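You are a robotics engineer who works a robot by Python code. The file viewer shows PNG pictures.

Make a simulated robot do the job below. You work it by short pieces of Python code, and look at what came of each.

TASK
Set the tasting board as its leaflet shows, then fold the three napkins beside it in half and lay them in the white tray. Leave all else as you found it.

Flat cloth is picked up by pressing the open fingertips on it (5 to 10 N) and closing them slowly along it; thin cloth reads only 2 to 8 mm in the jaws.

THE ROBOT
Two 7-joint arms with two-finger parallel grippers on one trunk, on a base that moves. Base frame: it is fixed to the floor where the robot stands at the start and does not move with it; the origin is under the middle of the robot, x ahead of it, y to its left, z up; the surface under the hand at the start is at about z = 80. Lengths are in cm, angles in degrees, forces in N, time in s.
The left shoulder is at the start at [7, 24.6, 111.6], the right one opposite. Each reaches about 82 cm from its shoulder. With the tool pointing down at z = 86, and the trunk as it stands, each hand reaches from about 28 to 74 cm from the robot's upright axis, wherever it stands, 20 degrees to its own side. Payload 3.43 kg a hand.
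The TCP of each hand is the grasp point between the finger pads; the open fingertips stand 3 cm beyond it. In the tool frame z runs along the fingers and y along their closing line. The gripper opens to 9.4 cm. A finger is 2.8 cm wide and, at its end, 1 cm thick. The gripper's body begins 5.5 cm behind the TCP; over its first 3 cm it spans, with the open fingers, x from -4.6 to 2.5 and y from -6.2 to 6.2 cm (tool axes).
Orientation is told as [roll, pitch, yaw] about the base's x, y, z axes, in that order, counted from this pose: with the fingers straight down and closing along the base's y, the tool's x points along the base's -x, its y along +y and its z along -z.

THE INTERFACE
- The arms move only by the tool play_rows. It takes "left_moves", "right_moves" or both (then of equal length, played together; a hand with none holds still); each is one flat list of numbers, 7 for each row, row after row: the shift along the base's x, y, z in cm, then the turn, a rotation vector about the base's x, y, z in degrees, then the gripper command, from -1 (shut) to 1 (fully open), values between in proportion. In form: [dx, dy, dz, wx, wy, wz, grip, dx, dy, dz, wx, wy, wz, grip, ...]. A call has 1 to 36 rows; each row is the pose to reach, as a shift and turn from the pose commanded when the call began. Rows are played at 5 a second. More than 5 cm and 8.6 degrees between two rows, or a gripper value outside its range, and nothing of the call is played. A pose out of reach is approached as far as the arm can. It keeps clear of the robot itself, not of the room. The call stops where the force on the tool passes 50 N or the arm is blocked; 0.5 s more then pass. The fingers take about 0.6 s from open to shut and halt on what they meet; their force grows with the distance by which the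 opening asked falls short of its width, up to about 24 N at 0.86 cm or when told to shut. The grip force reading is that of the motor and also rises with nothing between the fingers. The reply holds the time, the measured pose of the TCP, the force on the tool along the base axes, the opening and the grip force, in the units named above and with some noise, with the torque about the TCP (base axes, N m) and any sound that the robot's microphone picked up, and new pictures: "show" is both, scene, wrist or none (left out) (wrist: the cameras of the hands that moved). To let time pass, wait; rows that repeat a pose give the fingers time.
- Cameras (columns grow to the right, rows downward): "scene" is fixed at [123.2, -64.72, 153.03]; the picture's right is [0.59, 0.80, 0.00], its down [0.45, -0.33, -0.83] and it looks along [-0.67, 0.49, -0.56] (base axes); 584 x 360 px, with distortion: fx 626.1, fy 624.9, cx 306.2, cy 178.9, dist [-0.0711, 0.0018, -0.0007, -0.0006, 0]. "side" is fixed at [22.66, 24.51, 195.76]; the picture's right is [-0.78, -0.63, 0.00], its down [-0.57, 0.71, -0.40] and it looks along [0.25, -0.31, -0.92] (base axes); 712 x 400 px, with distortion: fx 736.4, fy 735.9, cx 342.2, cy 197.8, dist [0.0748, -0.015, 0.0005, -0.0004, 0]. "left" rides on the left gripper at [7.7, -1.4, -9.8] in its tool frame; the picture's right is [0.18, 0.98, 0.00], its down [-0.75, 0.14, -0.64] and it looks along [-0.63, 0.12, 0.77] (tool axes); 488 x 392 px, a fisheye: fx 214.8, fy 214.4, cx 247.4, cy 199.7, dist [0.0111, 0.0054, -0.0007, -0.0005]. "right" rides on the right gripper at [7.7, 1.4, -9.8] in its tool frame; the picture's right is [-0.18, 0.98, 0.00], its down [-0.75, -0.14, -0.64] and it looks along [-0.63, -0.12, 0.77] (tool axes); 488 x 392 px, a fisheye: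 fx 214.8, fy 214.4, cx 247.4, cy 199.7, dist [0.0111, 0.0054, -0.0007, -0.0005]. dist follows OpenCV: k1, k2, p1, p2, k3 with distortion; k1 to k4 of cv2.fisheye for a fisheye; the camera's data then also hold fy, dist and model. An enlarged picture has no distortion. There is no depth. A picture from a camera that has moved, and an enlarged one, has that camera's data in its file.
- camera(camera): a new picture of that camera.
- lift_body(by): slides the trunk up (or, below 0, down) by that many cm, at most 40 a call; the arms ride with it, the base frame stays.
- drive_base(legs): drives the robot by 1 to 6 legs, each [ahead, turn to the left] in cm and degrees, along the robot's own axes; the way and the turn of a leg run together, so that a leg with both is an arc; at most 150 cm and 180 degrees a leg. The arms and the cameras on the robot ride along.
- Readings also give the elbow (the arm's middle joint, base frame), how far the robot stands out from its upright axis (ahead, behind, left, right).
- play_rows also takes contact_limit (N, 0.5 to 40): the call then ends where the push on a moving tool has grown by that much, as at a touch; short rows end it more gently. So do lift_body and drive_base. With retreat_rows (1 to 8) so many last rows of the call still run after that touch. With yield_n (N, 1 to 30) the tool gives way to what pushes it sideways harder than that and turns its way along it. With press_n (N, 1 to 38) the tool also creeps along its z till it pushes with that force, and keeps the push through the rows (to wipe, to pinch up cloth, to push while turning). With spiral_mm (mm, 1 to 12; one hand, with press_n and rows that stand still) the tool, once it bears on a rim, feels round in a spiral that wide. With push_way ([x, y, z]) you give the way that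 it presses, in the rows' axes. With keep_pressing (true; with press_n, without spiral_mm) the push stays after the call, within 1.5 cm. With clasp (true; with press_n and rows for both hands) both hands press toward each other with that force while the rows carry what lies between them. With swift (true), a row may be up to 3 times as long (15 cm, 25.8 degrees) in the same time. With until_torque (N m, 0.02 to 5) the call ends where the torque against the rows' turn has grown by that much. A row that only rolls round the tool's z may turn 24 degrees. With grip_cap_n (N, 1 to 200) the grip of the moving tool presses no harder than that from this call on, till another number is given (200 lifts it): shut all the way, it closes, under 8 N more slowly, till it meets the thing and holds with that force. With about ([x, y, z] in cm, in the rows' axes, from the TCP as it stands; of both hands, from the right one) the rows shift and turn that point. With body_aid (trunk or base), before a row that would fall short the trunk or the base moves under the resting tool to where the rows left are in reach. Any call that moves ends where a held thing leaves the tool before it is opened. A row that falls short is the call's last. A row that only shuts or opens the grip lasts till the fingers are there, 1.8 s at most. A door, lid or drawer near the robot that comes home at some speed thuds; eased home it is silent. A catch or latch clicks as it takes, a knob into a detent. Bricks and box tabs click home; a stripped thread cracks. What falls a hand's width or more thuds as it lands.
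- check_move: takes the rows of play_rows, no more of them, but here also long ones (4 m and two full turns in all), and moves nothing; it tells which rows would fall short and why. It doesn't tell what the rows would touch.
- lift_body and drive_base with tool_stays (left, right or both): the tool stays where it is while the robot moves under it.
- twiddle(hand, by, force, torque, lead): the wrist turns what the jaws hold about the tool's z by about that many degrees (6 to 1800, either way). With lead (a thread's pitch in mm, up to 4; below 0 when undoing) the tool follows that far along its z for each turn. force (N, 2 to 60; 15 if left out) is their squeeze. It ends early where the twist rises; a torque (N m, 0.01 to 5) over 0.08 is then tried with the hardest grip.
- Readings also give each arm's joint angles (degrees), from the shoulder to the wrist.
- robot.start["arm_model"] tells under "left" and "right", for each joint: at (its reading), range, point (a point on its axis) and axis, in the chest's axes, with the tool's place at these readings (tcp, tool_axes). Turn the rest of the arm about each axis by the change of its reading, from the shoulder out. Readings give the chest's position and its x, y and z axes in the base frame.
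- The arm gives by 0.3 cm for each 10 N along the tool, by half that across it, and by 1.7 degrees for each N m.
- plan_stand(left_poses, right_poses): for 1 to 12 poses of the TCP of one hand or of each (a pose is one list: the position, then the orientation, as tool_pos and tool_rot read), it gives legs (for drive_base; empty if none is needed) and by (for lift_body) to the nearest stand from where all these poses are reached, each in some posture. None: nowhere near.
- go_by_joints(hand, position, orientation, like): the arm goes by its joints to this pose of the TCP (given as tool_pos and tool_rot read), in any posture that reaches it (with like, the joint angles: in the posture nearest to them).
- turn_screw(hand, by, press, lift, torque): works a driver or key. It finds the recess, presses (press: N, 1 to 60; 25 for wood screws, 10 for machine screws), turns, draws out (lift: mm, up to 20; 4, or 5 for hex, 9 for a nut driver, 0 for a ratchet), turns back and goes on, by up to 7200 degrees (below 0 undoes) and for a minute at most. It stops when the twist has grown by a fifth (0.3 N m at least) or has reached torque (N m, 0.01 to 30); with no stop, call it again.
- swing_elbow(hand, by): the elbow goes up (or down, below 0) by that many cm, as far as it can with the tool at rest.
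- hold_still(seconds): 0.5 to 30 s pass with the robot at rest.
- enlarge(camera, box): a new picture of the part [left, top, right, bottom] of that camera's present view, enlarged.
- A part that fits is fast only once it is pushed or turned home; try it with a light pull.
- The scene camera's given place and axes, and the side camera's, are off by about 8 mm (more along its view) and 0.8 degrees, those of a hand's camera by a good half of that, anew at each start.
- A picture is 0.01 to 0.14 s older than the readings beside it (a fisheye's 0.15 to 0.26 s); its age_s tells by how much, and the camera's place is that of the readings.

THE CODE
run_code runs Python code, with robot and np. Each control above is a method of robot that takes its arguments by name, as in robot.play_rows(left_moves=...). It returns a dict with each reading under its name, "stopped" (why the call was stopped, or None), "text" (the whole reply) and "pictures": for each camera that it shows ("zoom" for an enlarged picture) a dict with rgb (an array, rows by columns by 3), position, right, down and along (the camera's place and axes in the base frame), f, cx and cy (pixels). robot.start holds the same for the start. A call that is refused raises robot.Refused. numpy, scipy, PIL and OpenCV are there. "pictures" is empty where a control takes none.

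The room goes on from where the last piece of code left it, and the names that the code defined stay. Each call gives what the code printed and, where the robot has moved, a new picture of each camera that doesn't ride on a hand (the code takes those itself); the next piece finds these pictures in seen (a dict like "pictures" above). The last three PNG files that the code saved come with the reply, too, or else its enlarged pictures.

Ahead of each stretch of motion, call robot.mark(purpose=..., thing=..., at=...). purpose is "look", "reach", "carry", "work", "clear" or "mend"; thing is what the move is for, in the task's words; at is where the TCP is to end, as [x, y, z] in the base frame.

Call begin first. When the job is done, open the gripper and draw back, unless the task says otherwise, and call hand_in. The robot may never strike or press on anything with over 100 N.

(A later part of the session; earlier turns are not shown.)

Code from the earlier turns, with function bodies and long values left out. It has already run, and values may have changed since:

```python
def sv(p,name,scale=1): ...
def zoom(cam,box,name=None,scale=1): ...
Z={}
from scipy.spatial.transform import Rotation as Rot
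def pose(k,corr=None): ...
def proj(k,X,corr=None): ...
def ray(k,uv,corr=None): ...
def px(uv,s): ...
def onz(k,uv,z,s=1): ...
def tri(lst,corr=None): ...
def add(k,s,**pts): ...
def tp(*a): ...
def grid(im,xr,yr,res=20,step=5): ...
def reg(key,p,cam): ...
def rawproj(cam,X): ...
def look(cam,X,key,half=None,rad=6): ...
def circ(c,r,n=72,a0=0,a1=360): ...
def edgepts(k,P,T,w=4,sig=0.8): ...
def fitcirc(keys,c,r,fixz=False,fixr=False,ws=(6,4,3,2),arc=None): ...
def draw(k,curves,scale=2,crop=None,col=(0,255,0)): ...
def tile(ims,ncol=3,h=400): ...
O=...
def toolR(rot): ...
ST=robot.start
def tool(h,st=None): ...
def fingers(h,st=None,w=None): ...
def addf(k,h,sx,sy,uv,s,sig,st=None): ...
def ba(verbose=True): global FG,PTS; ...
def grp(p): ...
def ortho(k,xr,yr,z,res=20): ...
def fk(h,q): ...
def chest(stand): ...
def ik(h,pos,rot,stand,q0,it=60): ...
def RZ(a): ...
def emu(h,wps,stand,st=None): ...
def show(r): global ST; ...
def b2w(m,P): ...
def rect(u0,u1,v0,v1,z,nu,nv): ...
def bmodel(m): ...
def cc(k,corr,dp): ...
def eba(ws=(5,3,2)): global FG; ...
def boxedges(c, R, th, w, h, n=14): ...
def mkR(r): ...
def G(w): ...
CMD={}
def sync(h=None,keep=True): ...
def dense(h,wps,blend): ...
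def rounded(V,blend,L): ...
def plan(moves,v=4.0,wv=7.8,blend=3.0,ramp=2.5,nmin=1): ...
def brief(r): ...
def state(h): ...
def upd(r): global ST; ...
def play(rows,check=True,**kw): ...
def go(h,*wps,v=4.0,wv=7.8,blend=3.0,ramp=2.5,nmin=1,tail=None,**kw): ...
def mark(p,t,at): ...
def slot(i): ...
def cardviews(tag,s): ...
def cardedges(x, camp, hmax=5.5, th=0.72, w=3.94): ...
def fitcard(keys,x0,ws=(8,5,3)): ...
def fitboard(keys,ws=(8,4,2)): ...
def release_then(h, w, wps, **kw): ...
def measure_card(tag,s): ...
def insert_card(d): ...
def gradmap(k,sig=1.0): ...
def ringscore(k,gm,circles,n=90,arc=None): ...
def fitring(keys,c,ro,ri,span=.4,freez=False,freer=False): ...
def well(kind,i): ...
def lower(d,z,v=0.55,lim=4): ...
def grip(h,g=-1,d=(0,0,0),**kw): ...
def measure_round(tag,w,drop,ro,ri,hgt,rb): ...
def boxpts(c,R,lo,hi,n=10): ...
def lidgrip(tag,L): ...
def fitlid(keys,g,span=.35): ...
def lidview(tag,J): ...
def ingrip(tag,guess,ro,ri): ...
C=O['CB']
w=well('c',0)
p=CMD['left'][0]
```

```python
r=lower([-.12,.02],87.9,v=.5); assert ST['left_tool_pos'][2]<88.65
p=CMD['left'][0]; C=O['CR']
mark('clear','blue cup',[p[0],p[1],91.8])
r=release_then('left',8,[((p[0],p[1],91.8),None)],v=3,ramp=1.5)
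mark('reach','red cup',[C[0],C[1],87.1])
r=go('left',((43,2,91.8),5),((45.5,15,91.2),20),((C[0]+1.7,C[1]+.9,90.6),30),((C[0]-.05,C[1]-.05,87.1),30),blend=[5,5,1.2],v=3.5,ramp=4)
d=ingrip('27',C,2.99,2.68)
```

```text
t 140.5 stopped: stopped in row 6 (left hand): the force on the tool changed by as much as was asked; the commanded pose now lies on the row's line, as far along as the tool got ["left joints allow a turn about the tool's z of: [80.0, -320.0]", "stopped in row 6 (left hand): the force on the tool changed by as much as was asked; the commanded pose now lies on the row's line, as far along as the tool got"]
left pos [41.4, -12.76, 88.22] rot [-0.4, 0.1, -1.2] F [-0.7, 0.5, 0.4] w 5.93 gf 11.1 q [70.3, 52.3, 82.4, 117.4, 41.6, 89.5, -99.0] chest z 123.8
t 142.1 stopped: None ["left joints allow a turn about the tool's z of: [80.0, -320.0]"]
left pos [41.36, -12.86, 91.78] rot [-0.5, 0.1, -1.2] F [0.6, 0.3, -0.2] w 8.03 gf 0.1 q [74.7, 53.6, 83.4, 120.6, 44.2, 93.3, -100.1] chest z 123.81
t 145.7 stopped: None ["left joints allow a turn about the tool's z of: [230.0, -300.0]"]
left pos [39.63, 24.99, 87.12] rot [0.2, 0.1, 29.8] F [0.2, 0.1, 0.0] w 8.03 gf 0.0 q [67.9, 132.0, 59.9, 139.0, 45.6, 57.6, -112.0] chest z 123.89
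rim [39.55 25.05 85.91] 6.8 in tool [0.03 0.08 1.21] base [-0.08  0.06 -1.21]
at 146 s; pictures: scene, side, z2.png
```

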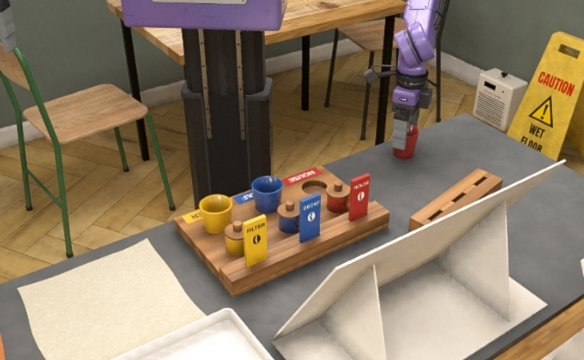

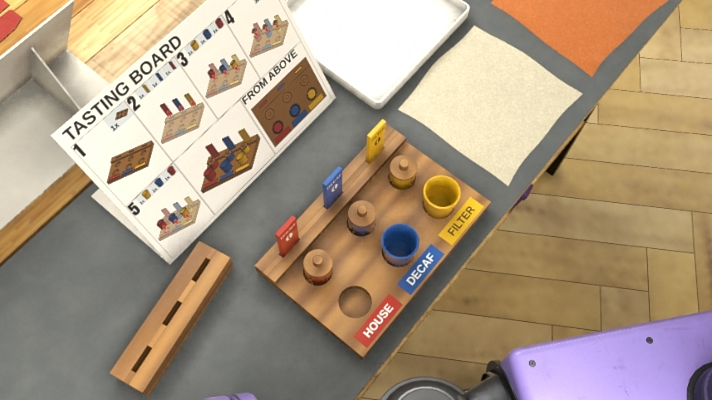

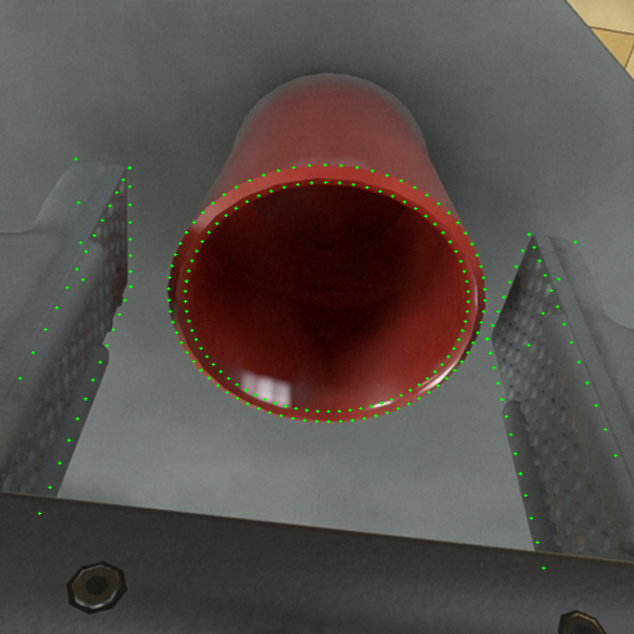

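```python
grip('left',d=(-.04,.05,0),grip_cap_n=12)
assert 5.3<ST['left_grip_width']<6.3
w=well('c',1); mark('carry','red cup',[w[0],w[1],88.3]); p=CMD['left'][0]
r=go('left',((p[0]+.4,p[1],89),30),((45,17,90.8),20),((43.5,7,91.2),6),((w[0]+.1,w[1]+2,91.2),-1),((w[0]-.08,w[1]-.16,90.3),-1),blend=[1.5,4,4,2],v=3.0,ramp=3.5)
need=measure_round('28',w,1.1,2.99,2.68,6.0,2.48)
```

```text
t 147.0 stopped: None ["left joints allow a turn about the tool's z of: [230.0, -300.0]"]
left pos [39.64, 25.05, 87.09] rot [0.1, 0.1, 29.8] F [0.7, -0.3, 0.0] w 5.92 gf 11.5 q [67.9, 132.1, 59.8, 138.9, 45.7, 57.5, -112.1] chest z 123.88
t 150.1 stopped: None ["left joints allow a turn about the tool's z of: [70.0, -280.0]"]
left pos [41.75, -1.96, 90.34] rot [0.3, 0.0, -0.8] F [0.4, 0.3, -1.2] w 5.92 gf 11.9 q [71.9, 75.7, 79.2, 134.2, 40.8, 87.5, -104.3] chest z 123.7
rim by hand cam [41.83 -1.91 89.33] rel tool [ 0.08  0.05 -1.01] 6.1
board shift in hand cam [-0.08 -0.14] => need [-0.1   0.09]
at 150 s; pictures: scene, side, z2.png
```

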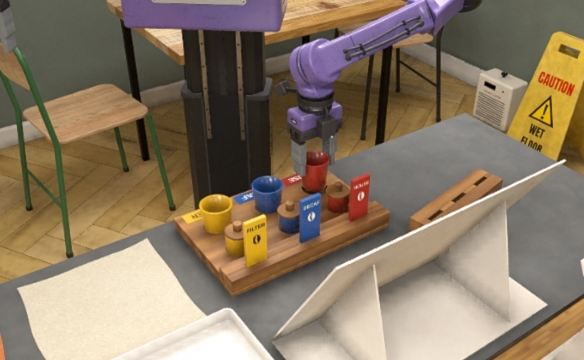

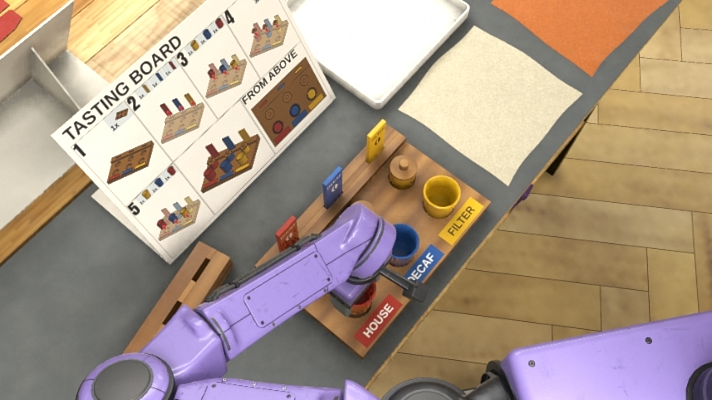

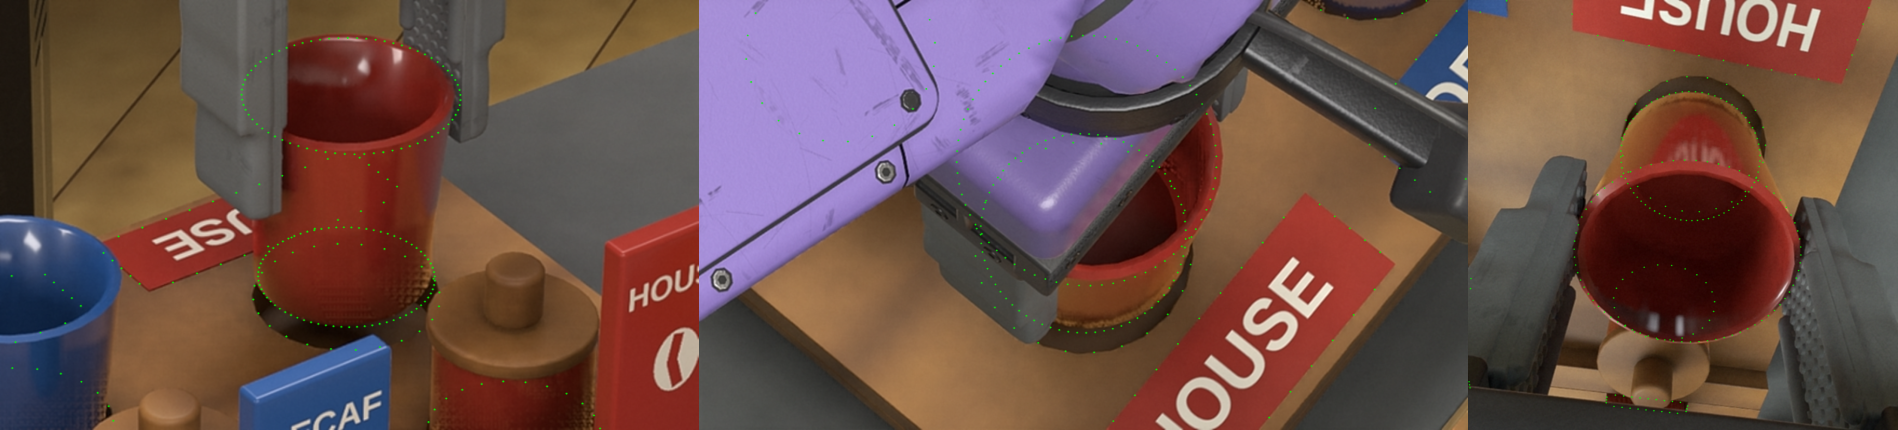

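```python
r=lower([-.08,.1],87.9,v=.5); assert ST['left_tool_pos'][2]<88.65
reg('t_n1',zoom('side',[280,0,560,157]),'side'); reg('t_n2',zoom('side',[430,0,712,190]),'side'); reg('s_n1',zoom('scene',[0,220,280,360]),'scene')
reg('r2',robot.camera(camera='right')['pictures']['right'],'right')
xr=(25,100);yr=(-100,-25)
sv(tile([grid(ortho(k,xr,yr,80.25,10),xr,yr,10,5) for k in['t_n1','t_n2','s_n1','right0']],2,750),'z1.png')
sv(tile([Z['t_n1']['rgb'],Z['s_n1']['rgb']],1,700),'z2.png')
sv(Z['r2'],'z3.png',2.2)
```

```text
t 152.0 stopped: stopped in row 6 (left hand): the force on the tool changed by as much as was asked; the commanded pose now lies on the row's line, as far along as the tool got ["left joints allow a turn about the tool's z of: [70.0, -280.0]", "stopped in row 6 (left hand): the force on the tool changed by as much as was asked; the commanded pose now lies on the row's line, as far along as the tool got"]
left pos [41.66, -1.79, 88.25] rot [0.2, 0.1, -0.9] F [-0.8, 0.4, 0.6] w 5.92 gf 11.8 q [70.2, 74.4, 77.2, 132.2, 39.2, 84.3, -102.5] chest z 123.69
at 152 s; pictures: scene, side, z1.png, z2.png, z3.png
```

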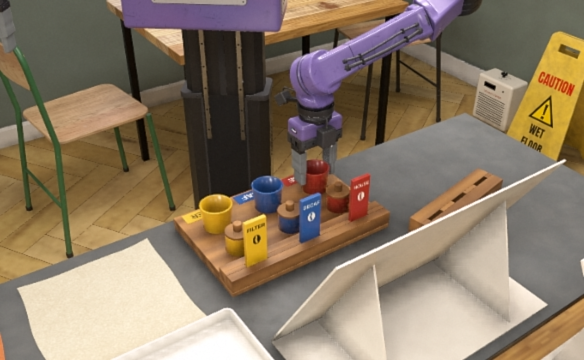

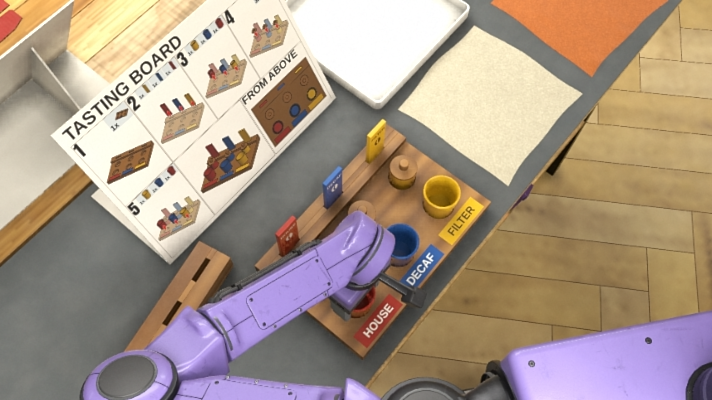

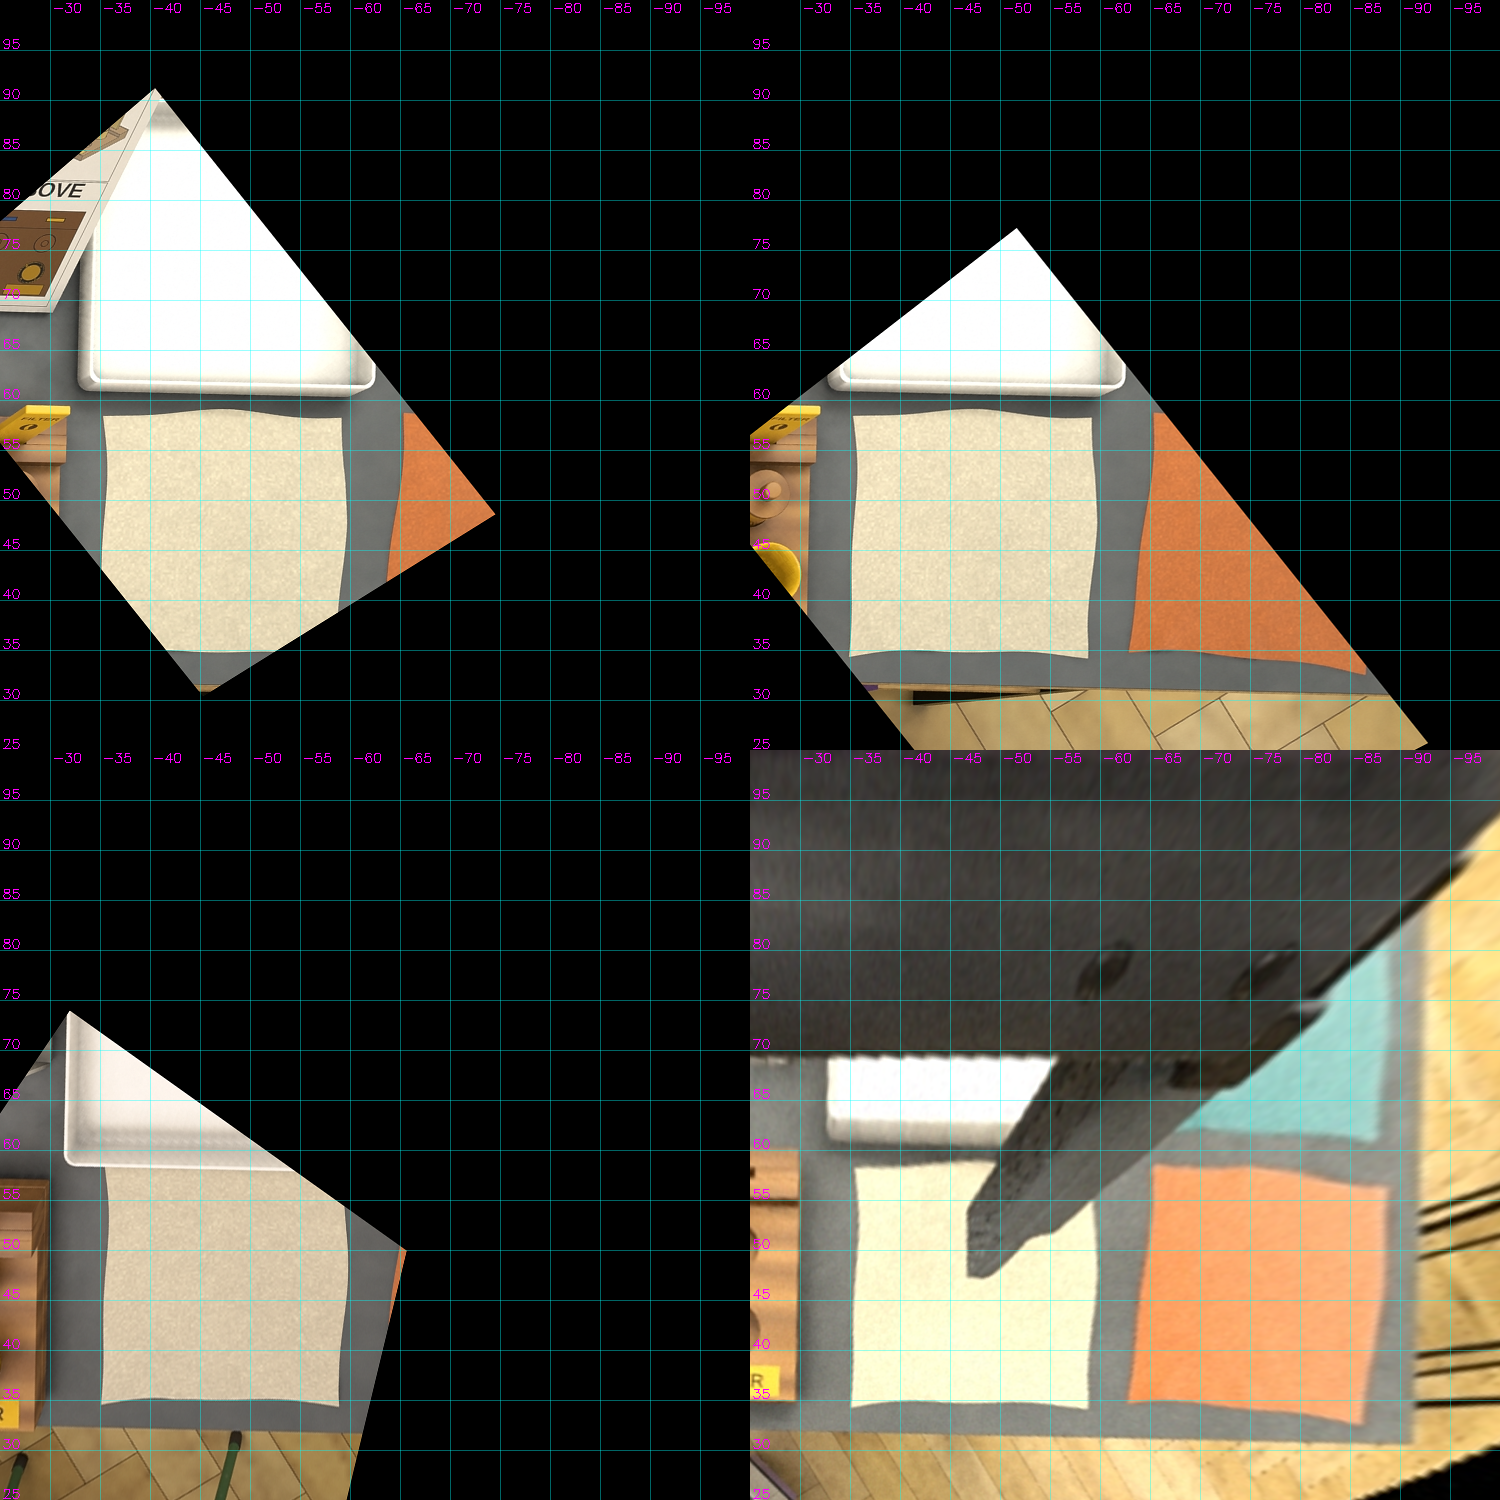

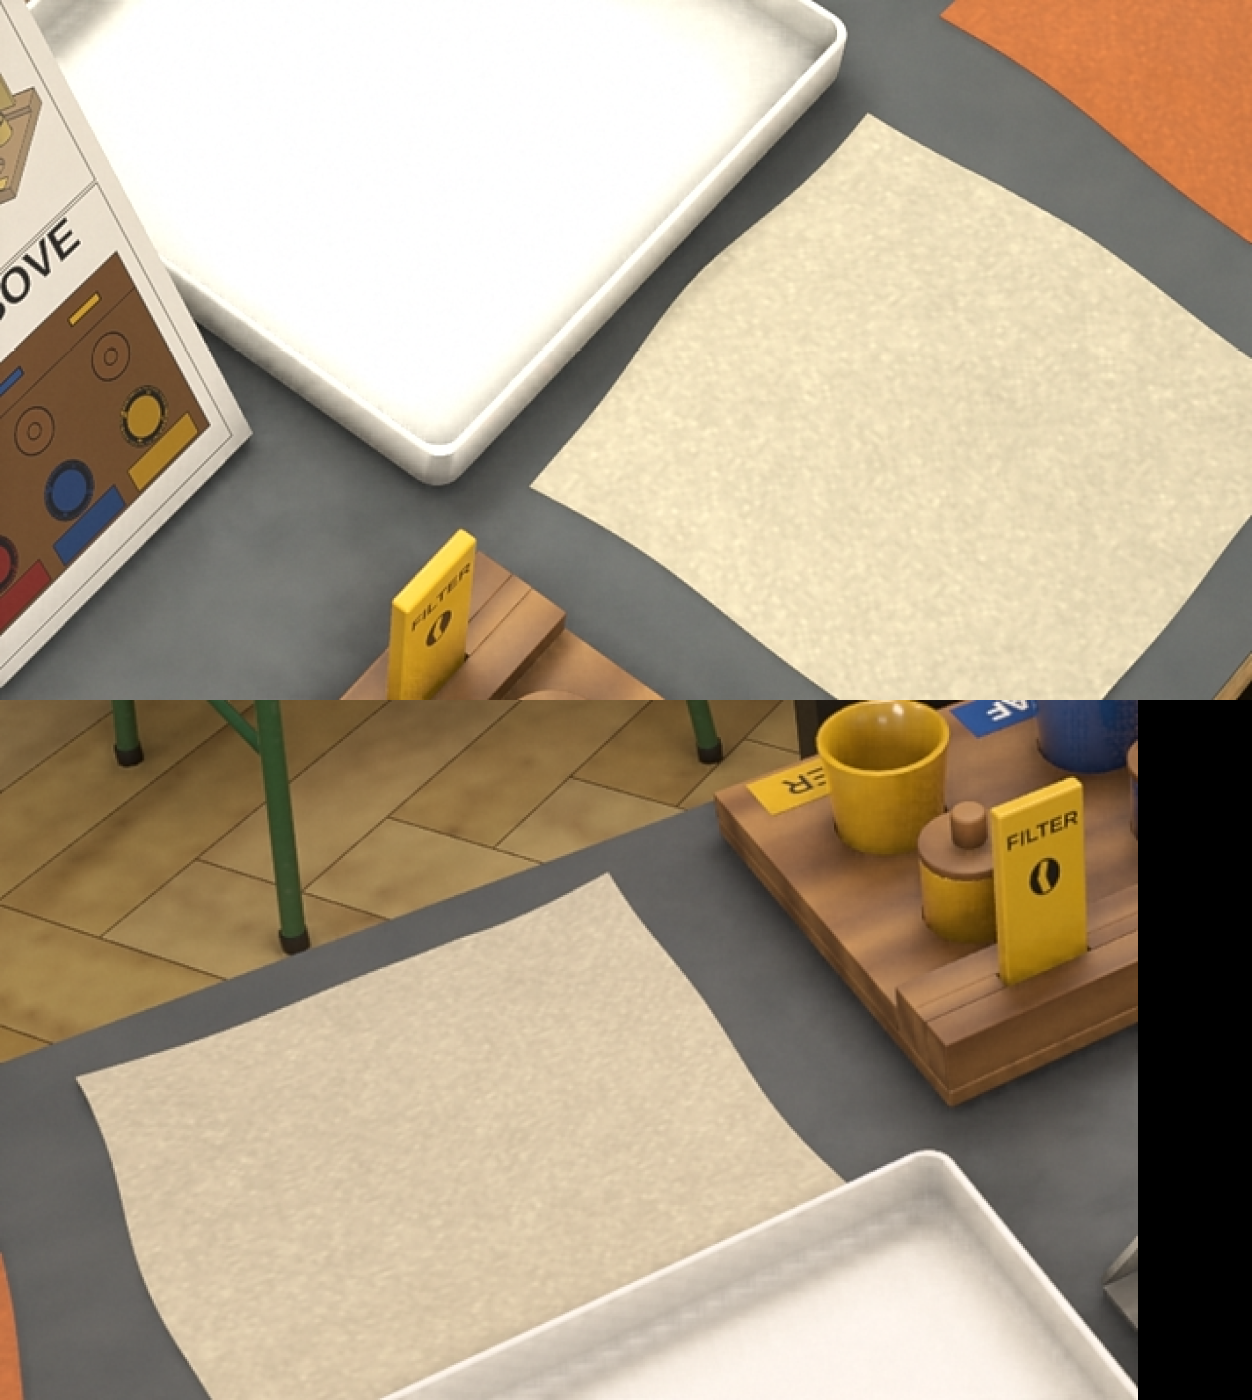

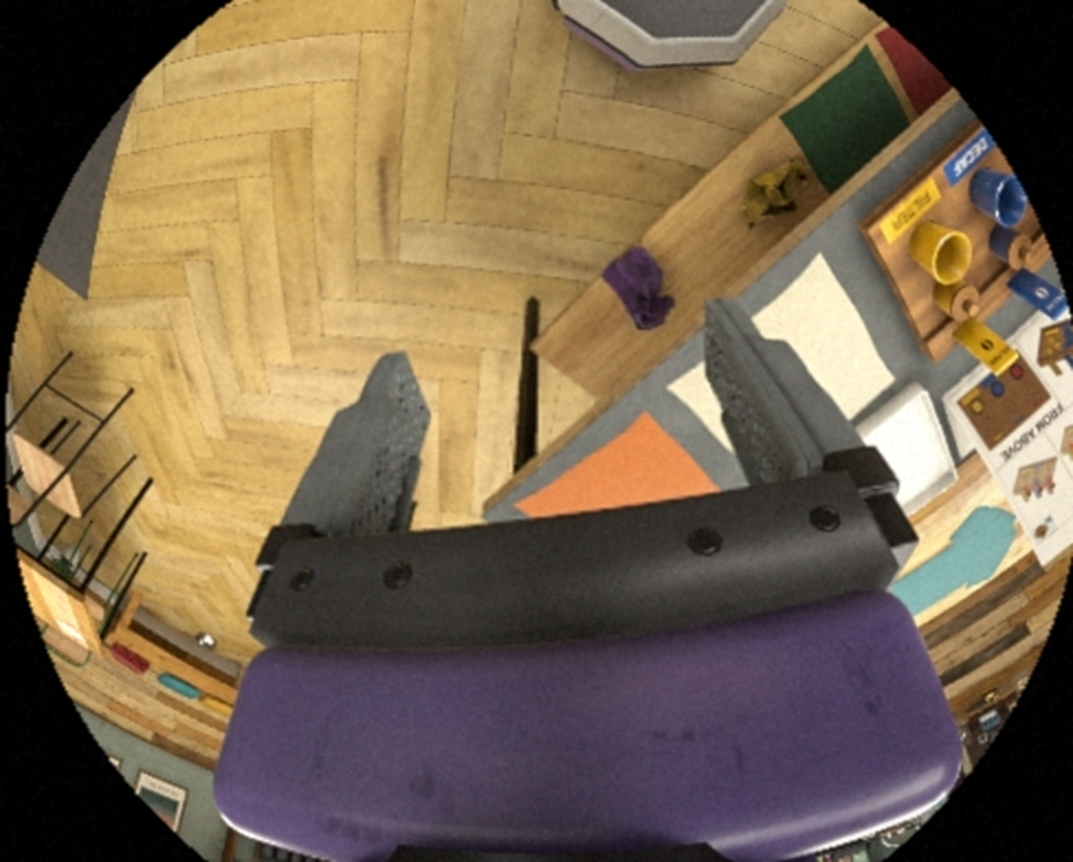

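```python
print('base top corners', tp(('l_board',(1015,497),2.4),('r_board',(238,497),2.4)), 'bumper',tp(('l_board',(1005,570),2.4),('r_board',(200,580),2.4)))
print('shelf corner',tp(('r1',(531,378),2.2),('r2',(532,348),2.2)), 'leg foot',onz('r1',(532,318),0,2.2),onz('r2',(532,299),0,2.2))
for z in(15,20,25,30): print(z,onz('r1',(531,378),z,2.2),onz('r1',(810,120),z,2.2),onz('t_leg',(572,395),z,1.6),onz('r1',(610,290),z,2.2),onz('r1',(650,266),z,2.2))
print('tray near-left rim corner',tp(('t_n1',(440,450),700/398),('s_n1',(935,452),700/359)))
xr=(-40,50);yr=(-50,50)
ims=[grid(ortho(k,xr,yr,z,7),xr,yr,7,5) for k,z in(('r_board',25),('l_board',25),('r_far',25))]
xr=(-40,50);yr=(-120,-20)
ims.append(grid(ortho('r1',xr,yr,22,7),xr,yr,7,5))
sv(tile(ims,2,630),'z1.png')
```

```text
base top corners [20.16 -8.02 26.52] bumper [ 25.1  -10.26  19.19]
shelf corner [ 33.63 -85.35  34.31] leg foot [ 35.1  -88.03   0.  ] [ 34.75 -87.95   0.  ]
15 [ 40.93 -95.23  15.  ] [43.68 -6.61 15.  ] [ 36.04 -73.11  15.  ] [ 39.83 -65.83  15.  ] [ 42.5  -55.77  15.  ]
20 [ 39.05 -92.67  20.  ] [41.66 -8.55 20.  ] [ 35.68 -70.41  20.  ] [ 38.   -64.76  20.  ] [ 40.54 -55.21  20.  ]
25 [ 37.16 -90.11  25.  ] [ 39.63 -10.5   25.  ] [ 35.31 -67.7   25.  ] [ 36.17 -63.7   25.  ] [ 38.57 -54.66  25.  ]
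30 [ 35.27 -87.55  30.  ] [ 37.6  -12.45  30.  ] [ 34.95 -65.    30.  ] [ 34.34 -62.63  30.  ] [ 36.6  -54.11  30.  ]
tray near-left rim corner [ 61.36 -32.95  83.01]
at 152 s; pictures: z1.png
```

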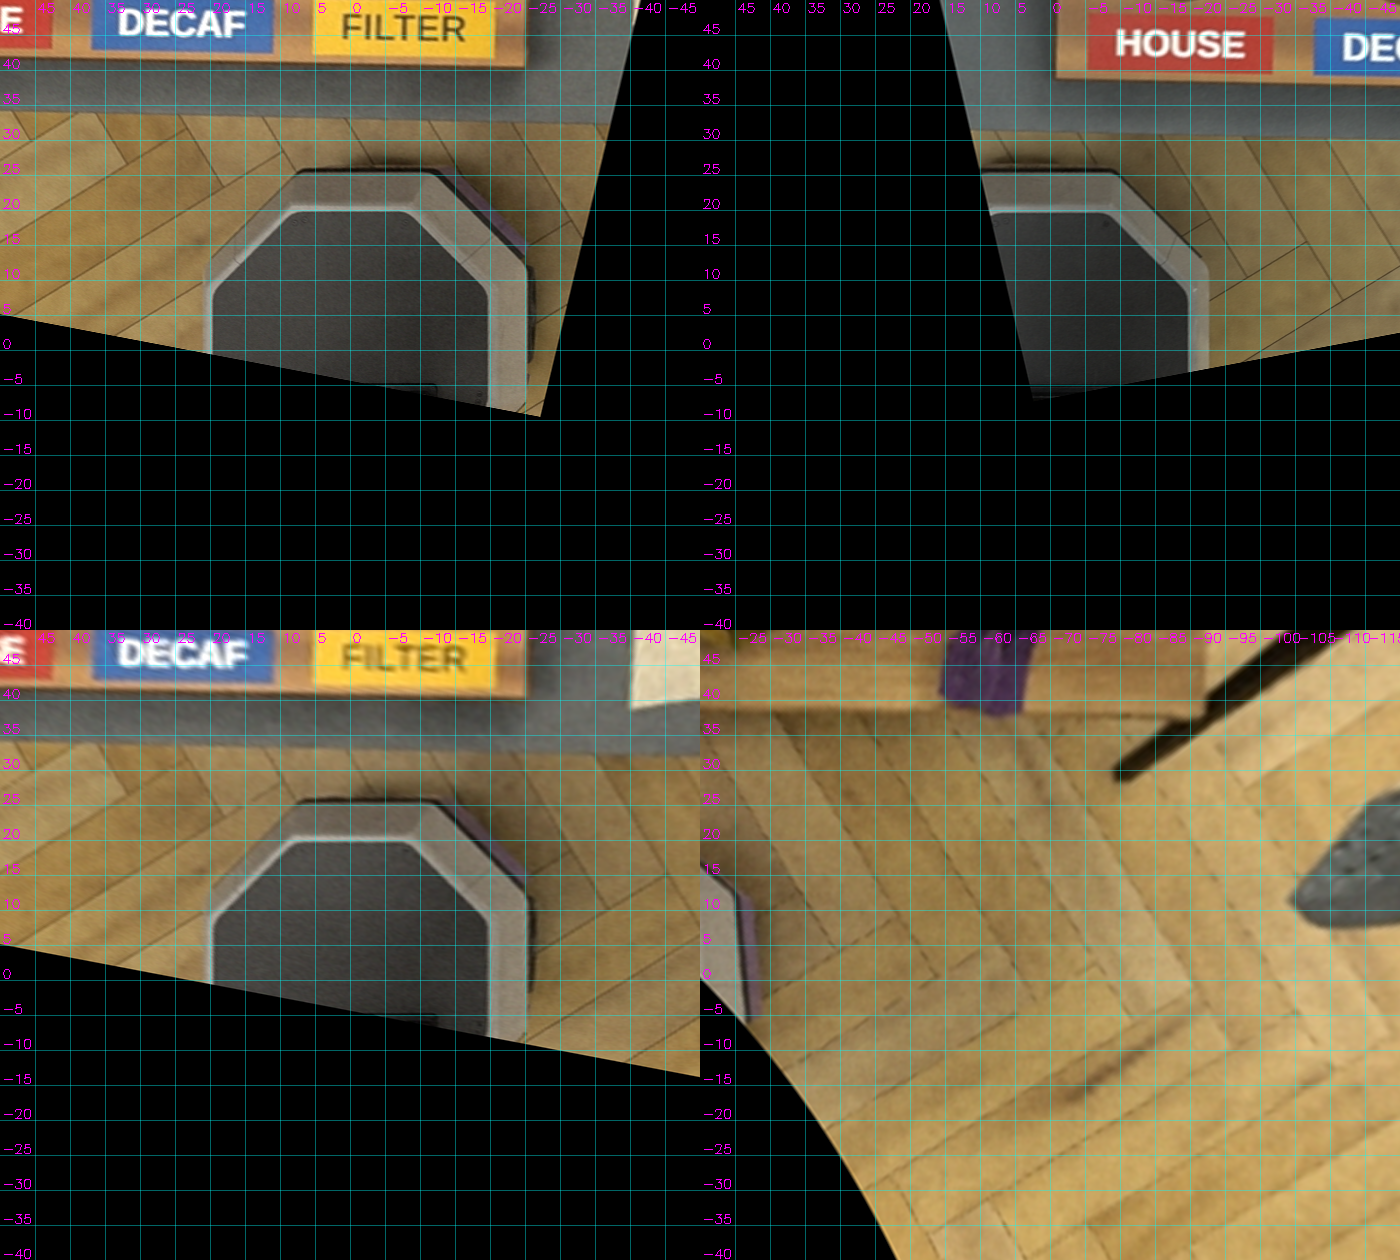

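```python
def tilt(a,yaw=90): return Rot.from_euler('y',-a,degrees=True)*RZ(yaw)
print(toolR(tilt(40).as_euler('xyz',degrees=True))[:,2])
def tcp_of(tip,Rr): return np.array(tip,float)-3*(Rr.as_matrix()@np.diag([-1,1,-1.]))[:,2]
def emu2(wl,wr,stand,st=None):
    st=st or ST; x,y,hd,dz=stand; bx,by,bh=st['robot x, y, heading']; a={}
    for h,wps in(('left',wl),('right',wr)):
        p0=np.array(st[h+'_tool_pos']); r0=mkR(st[h+'_tool_rot']); rows=[]
        for p,r in wps:
            q=RZ(bh-hd).apply(np.array(p,float)-[x,y,dz])+[bx,by,0]; rr=RZ(bh-hd)*mkR(r)
            rows+=list(q-p0)+list(np.degrees((rr*r0.inv()).as_rotvec()))+[0]
        a[h+'_moves']=[float(v) for v in rows]
    try: return robot.check_move(**a)['text']
    except robot.Refused as e: return 'REF '+str(e)
def both(lst,half=9.3):
    return [[(tcp_of(np.array(c)+RZ(yw-90).apply([0,s*half,0]),tilt(a,yw)),tilt(a,yw)) for c,a,yw in lst] for s in(1,-1)]
seq=[((46.6,-47.2,98),0,90),((46.6,-47.2,80.3),0,90),((46.6,-47.2,94),0,90),((65,-47,96),25,90),((83,-46.7,93),40,90),((81,-46.7,88),40,90),((73,-46.7,82),40,90),((66,-46.7,82),40,90),((61,-46.7,88),40,90),((45.7,-76,90),0,84.4),((45.7,-76,80.3),0,84.4),((45.7,-76,95),0,84.4),((65,-55,96),25,90),((80,-46.7,93),40,90)]
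for stand in[(5,-50,0,-12.3),(5,-47,0,-12.3),(5,-50,0,-18)]:
    print(stand,emu2(*both(seq),stand))
```

```text
[ 0.64 -0.   -0.77]
(5, -50, 0, -12.3) right hand would fall short: row 1, 2, 3, 4, 5, 7 (row 1: the arm would meet the robot's body; short by 26.3 cm and 89.0 degrees; another posture of the arm reaches the last pose; with body_aid the robot looks for a place from which the rows are in reach)
(5, -47, 0, -12.3) right hand would fall short: row 1, 2 (row 1: the arm would meet the robot's body; short by 23.3 cm and 89.0 degrees; another posture of the arm reaches the last pose; with body_aid the robot looks for a place from which the rows are in reach)
(5, -50, 0, -18) right hand would fall short: row 1, 2, 3, 4, 5, 7 (row 1: the arm would meet the robot's body; short by 26.5 cm and 89.0 degrees; another posture of the arm reaches the last pose; with body_aid the robot looks for a place from which the rows are in reach)
at 152 s; pictures: scene, side
```

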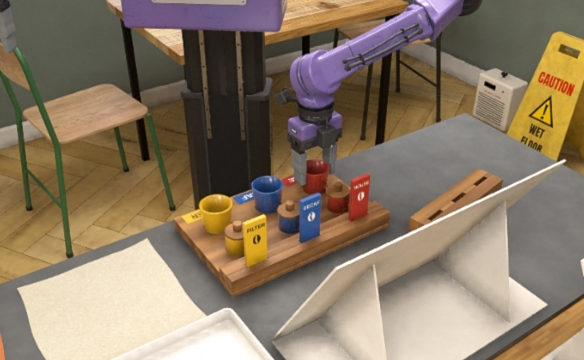

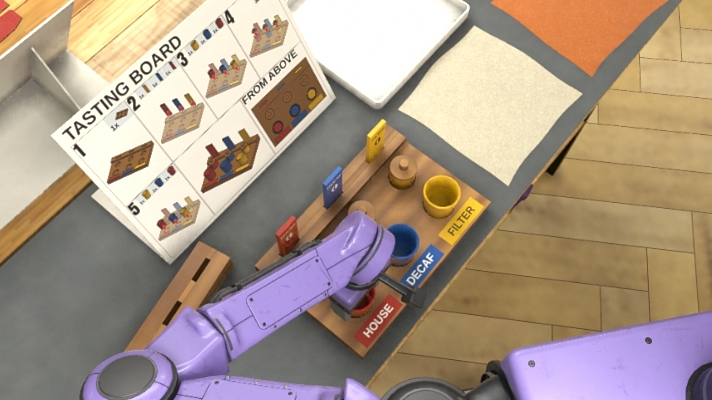

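```python
wl,wr=both(seq)
stand=(5,-50,0,-12.3)
print('alone',emu('right',wr,stand))
for pre in([((55,-80,101),45)],[((58,-75,101),60),((54,-62,101),90)],[((50,-80,95),0),((50,-65,95),45)]):
    print(pre,emu('right',pre+wr,stand))
    print('   both',emu2([((45,-30,101),45)]*len(pre)+wl,pre+wr,stand))
print(ST['right_joint angles'],ST['right_elbow'],ST['left_joint angles'])
```

```text
Traceback (most recent call last):
  File "code56", line 4, in <module>
    print('alone',emu('right',wr,stand))
                  ~~~^^^^^^^^^^^^^^^^^^
  File "code14", line 7, in emu
    r=Rot.from_euler('xyz',[0,0,r] if np.isscalar(r) else r,degrees=True)
ValueError: setting an array element with a sequence.
at 152 s; pictures: none, as the robot has not moved
```

```python
def emu(h,wps,stand,st=None):
    st=st or ST; x,y,hd,dz=stand; bx,by,bh=st['robot x, y, heading']
    p0=np.array(st[h+'_tool_pos']); r0=mkR(st[h+'_tool_rot']); rows=[]
    for p,r in wps:
        q=RZ(bh-hd).apply(np.array(p,float)-[x,y,dz])+[bx,by,0]; rr=RZ(bh-hd)*mkR(r)
        rows+=list(q-p0)+list(np.degrees((rr*r0.inv()).as_rotvec()))+[0]
    try: return robot.check_move(**{h+'_moves':[float(v) for v in rows]})['text']
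    except robot.Refused as e: return 'REF '+str(e)
print('alone',emu('right',wr,stand))
for pre in([((55,-80,101),45)],[((58,-75,101),60),((54,-62,101),90)],[((50,-80,95),0),((50,-65,95),45)]):
    print(pre,emu('right',pre+wr,stand))
    print('   both',emu2([((45,-30,101),45)]*len(pre)+wl,pre+wr,stand))
print(ST['right_joint angles'],ST['right_elbow'],ST['left_joint angles'])
```

```text
alone right hand would fall short: row 1, 2, 3, 4, 5, 7 (row 1: the arm would meet the robot's body; short by 26.3 cm and 89.0 degrees; another posture of the arm reaches the last pose; with body_aid the robot looks for a place from which the rows are in reach)
[((55, -80, 101), 45)] right hand would fall short: row 8 (row 8: the arm would meet the robot's body; short by 5.6 cm and 0.0 degrees; another posture of the arm reaches the last pose; with body_aid the robot looks for a place from which the rows are in reach)
   both right hand would fall short: row 8 (row 8: the arm would meet the robot's body; short by 5.6 cm and 0.0 degrees; another posture of the arm reaches the last pose; with body_aid the robot looks for a place from which the rows are in reach)
[((58, -75, 101), 60), ((54, -62, 101), 90)] right hand would fall short: row 9 (row 9: the arm would meet the robot's body; short by 5.6 cm and 0.0 degrees; another posture of the arm reaches the last pose; with body_aid the robot looks for a place from which the rows are in reach)
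   both right hand would fall short: row 9 (row 9: the arm would meet the robot's body; short by 5.6 cm and 0.0 degrees; another posture of the arm reaches the last pose; with body_aid the robot looks for a place from which the rows are in reach)
[((50, -80, 95), 0), ((50, -65, 95), 45)] right hand would fall short: row 9 (row 9: the arm would meet the robot's body; short by 6.1 cm and 0.0 degrees; another posture of the arm reaches the last pose; with body_aid the robot looks for a place from which the rows are in reach)
   both right hand would fall short: row 9 (row 9: the arm would meet the robot's body; short by 6.1 cm and 0.0 degrees; another posture of the arm reaches the last pose; with body_aid the robot looks for a place from which the rows are in reach)
[170.1, -17.8, -23.6, 123.3, 42.5, -66.7, -17.4] [0.3, -22.3, 150.7] [70.2, 74.4, 77.2, 132.2, 39.2, 84.3, -102.5]
at 152 s; pictures: scene, side
```

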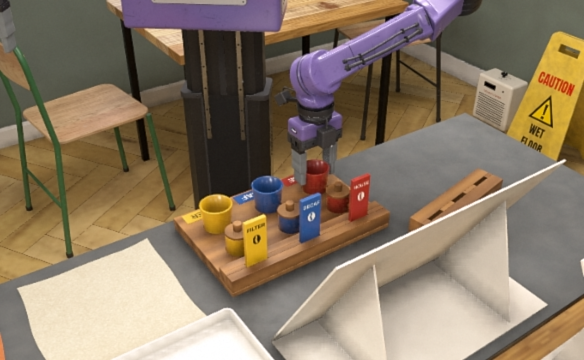

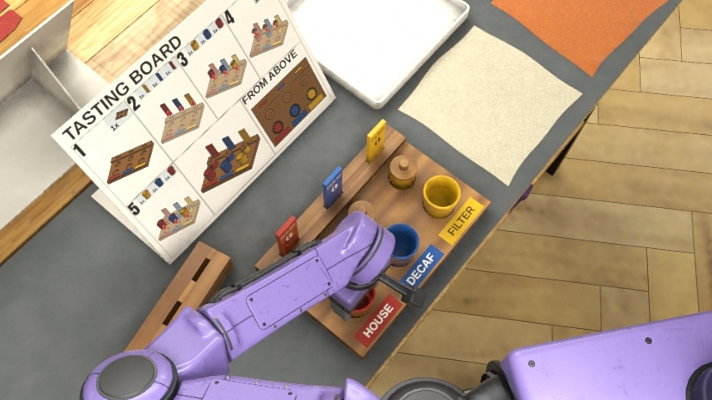

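```python
pre=[((55,-80,101),45)]
def mkseq(a,xf=73):
    return [((46.6,-47.2,98),0,90),((46.6,-47.2,80.3),0,90),((46.6,-47.2,94),0,90),((65,-47,96),a*.6,90),((xf+10,-46.7,93),a,90),((xf+8,-46.7,88),a,90),((xf,-46.7,82),a,90),((xf-5,-46.7,88),a,90),
      ((45.7,-76,90),0,84.4),((45.7,-76,80.3),0,84.4),((45.7,-76,95),0,84.4),((65,-55,96),a*.6,90),((xf+7,-46.7,93),a,90),((xf-3.5,-46.7,82),a,90),((xf-7,-46.7,82.5),a,90)]
for dz in(0,-6,-12.3):
    for a in(30,35,40,45):
        wl,wr=both(mkseq(a)); t=emu2([((45,-30,101),45)]+wl,pre+wr,(5,-50,0,dz)); print(dz,a,t[:130].replace('\n',' // '), '|', t.split('\n')[-1][:130] if '\n' in t else '')
```

```text
0 30 right hand would fall short: row 6, 7 (row 6: the arm is stretched; short by 1.3 cm and 1.0 degrees; another posture of the arm re | 
0 35 right hand would fall short: row 9 (row 9: the arm would meet the robot's body; short by 6.8 cm and 0.0 degrees; another posture o | 
0 40 right hand would fall short: row 13, 14, 15, 16 (row 13: the arm would meet the robot's body; short by 8.2 cm and 7.0 degrees; ano | 
0 45 right hand would fall short: row 13, 14, 15, 16 (row 13: the arm would meet the robot's body; short by 5.9 cm and 6.0 degrees; ano | 
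-6 30 every row is in reach | 
-6 35 right hand would fall short: row 8 (row 8: the arm would meet the robot's body; short by 2.6 cm and 0.0 degrees; another posture o | 
-6 40 right hand would fall short: row 8 (row 8: the arm would meet the robot's body; short by 6.5 cm and 0.0 degrees; another posture o | 
-6 45 right hand would fall short: row 8 (row 8: the arm would meet the robot's body; short by 9.5 cm and 0.0 degrees; another posture o | 
-12.3 30 right hand would fall short: row 16 (row 16: the arm would meet the robot's body; short by 2.9 cm and 0.0 degrees; another posture | 
-12.3 35 right hand would fall short: row 8 (row 8: the arm would meet the robot's body; short by 1.1 cm and 0.0 degrees; another posture o | 
-12.3 40 right hand would fall short: row 8 (row 8: the arm would meet the robot's body; short by 5.6 cm and 0.0 degrees; another posture o | 
-12.3 45 right hand would fall short: row 8 (row 8: the arm would meet the robot's body; short by 8.9 cm and 0.0 degrees; another posture o |
at 152 s; pictures: scene, side
```

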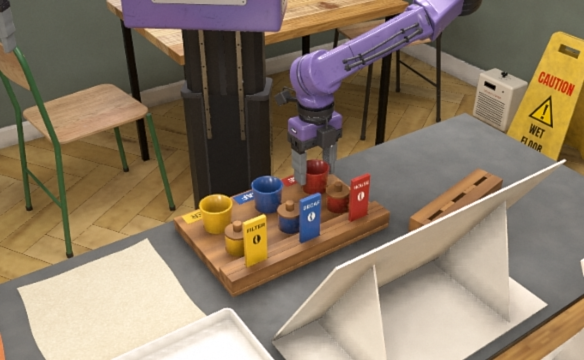

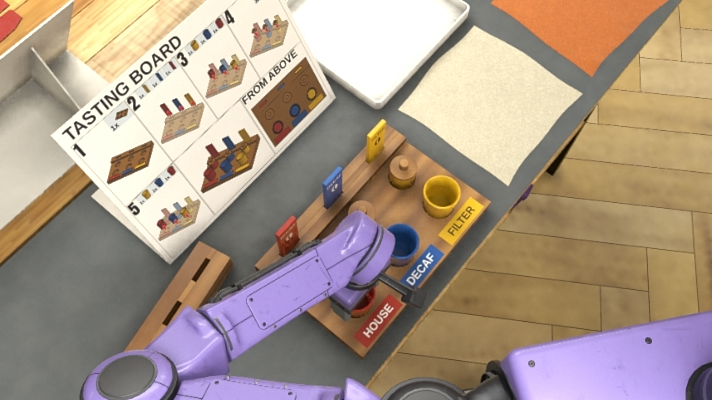

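```python
def ikR(h,p,r,stand,q0): return ik(h,p,mkR(r).as_euler('xyz',degrees=True),stand,q0,it=150)
stand=(5,-50,0,111.5); wl,wr=both(mkseq(40)); c,Rc=chest(stand)
for q0 in([125,30,55,105,90,85,135],[125,30,55,105,-20,-85,-100],[140,20,30,105,0,-80,-100]):
    q=np.array(q0,float); print('seed',q0)
    for p,r in wr:
        q,e=ikR('right',p,r,stand,q); P=fk('right',q)[2]; print('  ',p.round(0),q.round(0),round(e,2),'elbow',(c+P[3]).round(0),'j5pt',(c+P[4]).round(0))
q=np.array([110,50,60,110,70,90,-50.]); print('left')
for p,r in wl:
    q,e=ikR('left',p,r,stand,q); P=fk('left',q)[2]; print('  ',p.round(0),q.round(0),round(e,2),'elbow',(c+P[3]).round(0))
```

```text
seed [125, 30, 55, 105, 90, 85, 135]
   [ 47. -56. 101.] [130.  29.  63. 112.  95.  88. 134.] 0.0 elbow [ 33. -86. 128.] j5pt [ 39. -77. 126.]
   [ 47. -56.  83.] [112.  23.  53. 112.  82.  67. 151.] 0.0 elbow [ 38. -84. 120.] j5pt [ 43. -75. 115.]
   [ 47. -56.  97.] [127.  28.  60. 114.  94.  82. 138.] 0.0 elbow [ 34. -86. 126.] j5pt [ 40. -77. 124.]
   [ 64. -56.  99.] [123.  19.  56.  91.  80.  70. 138.] 0.02 elbow [ 36. -82. 125.] j5pt [ 44. -74. 124.]
   [ 81. -56.  95.] [102.   2.  57.  46.  77.  55. 127.] 0.0 elbow [ 41. -73. 116.] j5pt [ 51. -69. 115.]
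   [ 79. -56.  90.] [101.   4.  53.  54.  71.  50. 139.] 0.02 elbow [ 41. -75. 115.] j5pt [ 51. -70. 113.]
   [ 71. -56.  84.] [104.  10.  47.  79.  52.  49. 167.] 0.0 elbow [ 40. -78. 117.] j5pt [ 48. -71. 112.]
   [ 66. -56.  90.] [115.  16.  49.  96.  50.  57. 169.] 0.0 elbow [ 39. -81. 122.] j5pt [ 45. -73. 117.]
   [ 45. -85.  93.] [169.  64.   2. 125.  84.  81. 107.] 0.01 elbow [  17. -101.  124.] j5pt [ 27. -97. 120.]
   [ 45. -85.  83.] [148.  63.   7. 122.  79.  64. 117.] 0.0 elbow [  22. -100.  121.] j5pt [ 30. -97. 115.]
   [ 45. -85.  98.] [170.  77.  15. 124.  71. 105.  99.] 0.02 elbow [  16. -103.  118.] j5pt [ 26. -99. 118.]
   [ 64. -64.  99.] [136.  23.  39.  98.  94.  56. 133.] 0.0 elbow [ 33. -84. 129.] j5pt [ 42. -79. 126.]
   [ 78. -56.  95.] [113.   2.  41.  60.  89.  46. 139.] 0.0 elbow [ 39. -74. 121.] j5pt [ 49. -69. 119.]
   [ 68. -56.  84.] [106.  14.  49.  89.  44.  55. 172.] 0.01 elbow [ 40. -80. 117.] j5pt [ 47. -73. 112.]
   [ 64. -56.  85.] [104.  19.  54.  98.  35.  63. 172.] 0.01 elbow [ 40. -82. 117.] j5pt [ 45. -74. 111.]
seed [125, 30, 55, 105, -20, -85, -100]
   [ 47. -56. 101.] [154.  10.  38. 112. -10. -66. -22.] 0.0 elbow [ 27. -78. 136.] j5pt [ 34. -71. 133.]
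   [ 47. -56.  83.] [134.  -4.  29. 112. -28. -36. -25.] 0.01 elbow [ 34. -71. 130.] j5pt [ 40. -66. 122.]
   [ 47. -56.  97.] [151.   7.  36. 114. -14. -58. -24.] 0.0 elbow [ 28. -77. 136.] j5pt [ 36. -70. 131.]
   [ 64. -56.  99.] [142.  -2.  28.  91. -30. -44. -28.] 0.02 elbow [ 32. -72. 133.] j5pt [ 41. -67. 129.]
   [ 81. -56.  95.] [112.  -9.  23.  46. -38. -40. -36.] 0.0 elbow [ 39. -69. 120.] j5pt [ 50. -65. 118.]
   [ 79. -56.  90.] [112. -12.  18.  54. -43. -31. -29.] 0.0 elbow [ 39. -68. 120.] j5pt [ 49. -64. 117.]
   [ 71. -56.  84.] [121. -23.   7.  79. -72. -12.  10.] 0.01 elbow [ 36. -63. 123.] j5pt [ 45. -60. 116.]
   [ 66. -56.  90.] [138. -23.  13.  96. -78. -11.  18.] 0.01 elbow [ 32. -63. 129.] j5pt [ 40. -60. 123.]
   [ 45. -85.  93.] [168.  43.  -5. 125. -39. -60. -43.] 0.01 elbow [ 19. -94. 132.] j5pt [ 29. -93. 126.]
   [ 45. -85.  83.] [149.  48.  -1. 122. -59. -49. -36.] 0.0 elbow [ 24. -96. 127.] j5pt [ 32. -94. 119.]
   [ 45. -85.  98.] [170.  11. -15. 124.   3. -52. -80.] 0.02 elbow [ 20. -81. 139.] j5pt [ 29. -83. 133.]
   [ 64. -64.  99.] [150.  -8.  10.  98.   0. -32. -62.] 0.0 elbow [ 29. -70. 135.] j5pt [ 39. -68. 130.]
   [ 78. -56.  95.] [123. -21.   2.  60.  -6. -27. -51.] 0.0 elbow [ 36. -64. 124.] j5pt [ 47. -61. 121.]
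   [ 68. -56.  84.] [ 126.  -23.   10.   89.   75.   14. -149.] 0.01 elbow [ 35. -63. 125.] j5pt [ 43. -60. 118.]
   [ 64. -56.  85.] [ 131.  -23.   14.   98.   60.   17. -136.] 0.0 elbow [ 34. -63. 127.] j5pt [ 41. -60. 119.]
seed [140, 20, 30, 105, 0, -80, -100]
   [ 47. -56. 101.] [164.  -5.  28. 112.  12. -60. -43.] 0.0 elbow [ 22. -71. 138.] j5pt [ 31. -66. 134.]
   [ 47. -56.  83.] [141. -17.  22. 112.   4. -30. -52.] 0.0 elbow [ 31. -65. 131.] j5pt [ 38. -62. 123.]
   [ 47. -56.  97.] [161.  -9.  26. 114.  14. -53. -48.] 0.0 elbow [ 24. -69. 137.] j5pt [ 32. -64. 132.]
   [ 64. -56.  99.] [149. -17.  15.  91.   3. -37. -53.] 0.02 elbow [ 29. -65. 133.] j5pt [ 39. -62. 129.]
   [ 81. -56.  95.] [114. -19.   1.  46.  -4. -35. -52.] 0.0 elbow [ 38. -65. 120.] j5pt [ 49. -62. 119.]
   [ 79. -56.  90.] [114. -22.  -0.  54.  -9. -25. -49.] 0.01 elbow [ 38. -64. 120.] j5pt [ 48. -61. 117.]
   [ 71. -56.  84.] [121. -23.   7.  79. -72. -12.  10.] 0.01 elbow [ 36. -63. 123.] j5pt [ 45. -60. 116.]
   [ 66. -56.  90.] [138. -23.  13.  96. -78. -11.  18.] 0.01 elbow [ 32. -63. 129.] j5pt [ 40. -60. 123.]
   [ 45. -85.  93.] [168.  43.  -5. 125. -39. -60. -43.] 0.01 elbow [ 19. -94. 132.] j5pt [ 29. -93. 126.]
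   [ 45. -85.  83.] [149.  48.  -1. 122. -59. -49. -36.] 0.0 elbow [ 24. -96. 127.] j5pt [ 32. -94. 119.]
   [ 45. -85.  98.] [170.  11. -15. 124.   3. -52. -80.] 0.02 elbow [ 20. -81. 139.] j5pt [ 29. -83. 133.]
   [ 64. -64.  99.] [150.  -8.  10.  98.   0. -32. -62.] 0.0 elbow [ 29. -70. 135.] j5pt [ 39. -68. 130.]
   [ 78. -56.  95.] [123. -21.   2.  60.  -6. -27. -51.] 0.0 elbow [ 36. -64. 124.] j5pt [ 47. -61. 121.]
   [ 68. -56.  84.] [ 126.  -23.   10.   89.   75.   14. -149.] 0.01 elbow [ 35. -63. 125.] j5pt [ 43. -60. 118.]
   [ 64. -56.  85.] [ 131.  -23.   14.   98.   60.   17. -136.] 0.0 elbow [ 34. -63. 127.] j5pt [ 41. -60. 119.]
left
   [ 47. -38. 101.] [121.  43.  72. 117.  81. 101. -52.] 0.0 elbow [ 32.  -8. 123.]
   [ 47. -38.  83.] [102.  40.  62. 117.  66.  80. -38.] 0.0 elbow [ 36.  -9. 115.]
   [ 47. -38.  97.] [118.  43.  69. 119.  78.  95. -48.] 0.0 elbow [ 33.  -8. 121.]
   [ 64. -38.  99.] [114.  34.  68.  97.  64.  81. -50.] 0.01 elbow [ 36. -11. 121.]
   [ 81. -37.  95.] [ 98.  16.  71.  55.  61.  59. -57.] 0.01 elbow [ 40. -20. 114.]
   [ 79. -37.  90.] [ 95.  19.  68.  62.  55.  56. -47.] 0.01 elbow [ 40. -19. 113.]
   [ 71. -37.  84.] [ 95.  28.  62.  85.  38.  57. -25.] 0.0 elbow [ 39. -14. 113.]
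   [ 66. -37.  90.] [105.  35.  62. 102.  37.  66. -24.] 0.0 elbow [ 37. -11. 117.]
   [ 47. -67.  93.] [102. -12.  78.  72.  77.  96. -43.] 0.0 elbow [ 39. -34. 117.]
   [ 47. -67.  83.] [ 92. -14.  72.  69.  73.  87. -39.] 0.0 elbow [ 39. -35. 111.]
   [ 47. -67.  98.] [108. -12.  81.  71.  80. 101. -46.] 0.01 elbow [ 39. -34. 120.]
   [ 64. -46.  99.] [112.  21.  71.  89.  64.  83. -45.] 0.0 elbow [ 38. -18. 121.]
   [ 78. -37.  95.] [101.  22.  69.  68.  56.  61. -49.] 0.0 elbow [ 40. -17. 116.]
   [ 68. -37.  84.] [ 97.  31.  61.  95.  33.  61. -20.] 0.01 elbow [ 38. -12. 113.]
   [ 64. -37.  85.] [ 99.  35.  59. 104.  28.  65. -17.] 0.0 elbow [ 37. -11. 114.]
at 152 s; pictures: none, as the robot has not moved
```

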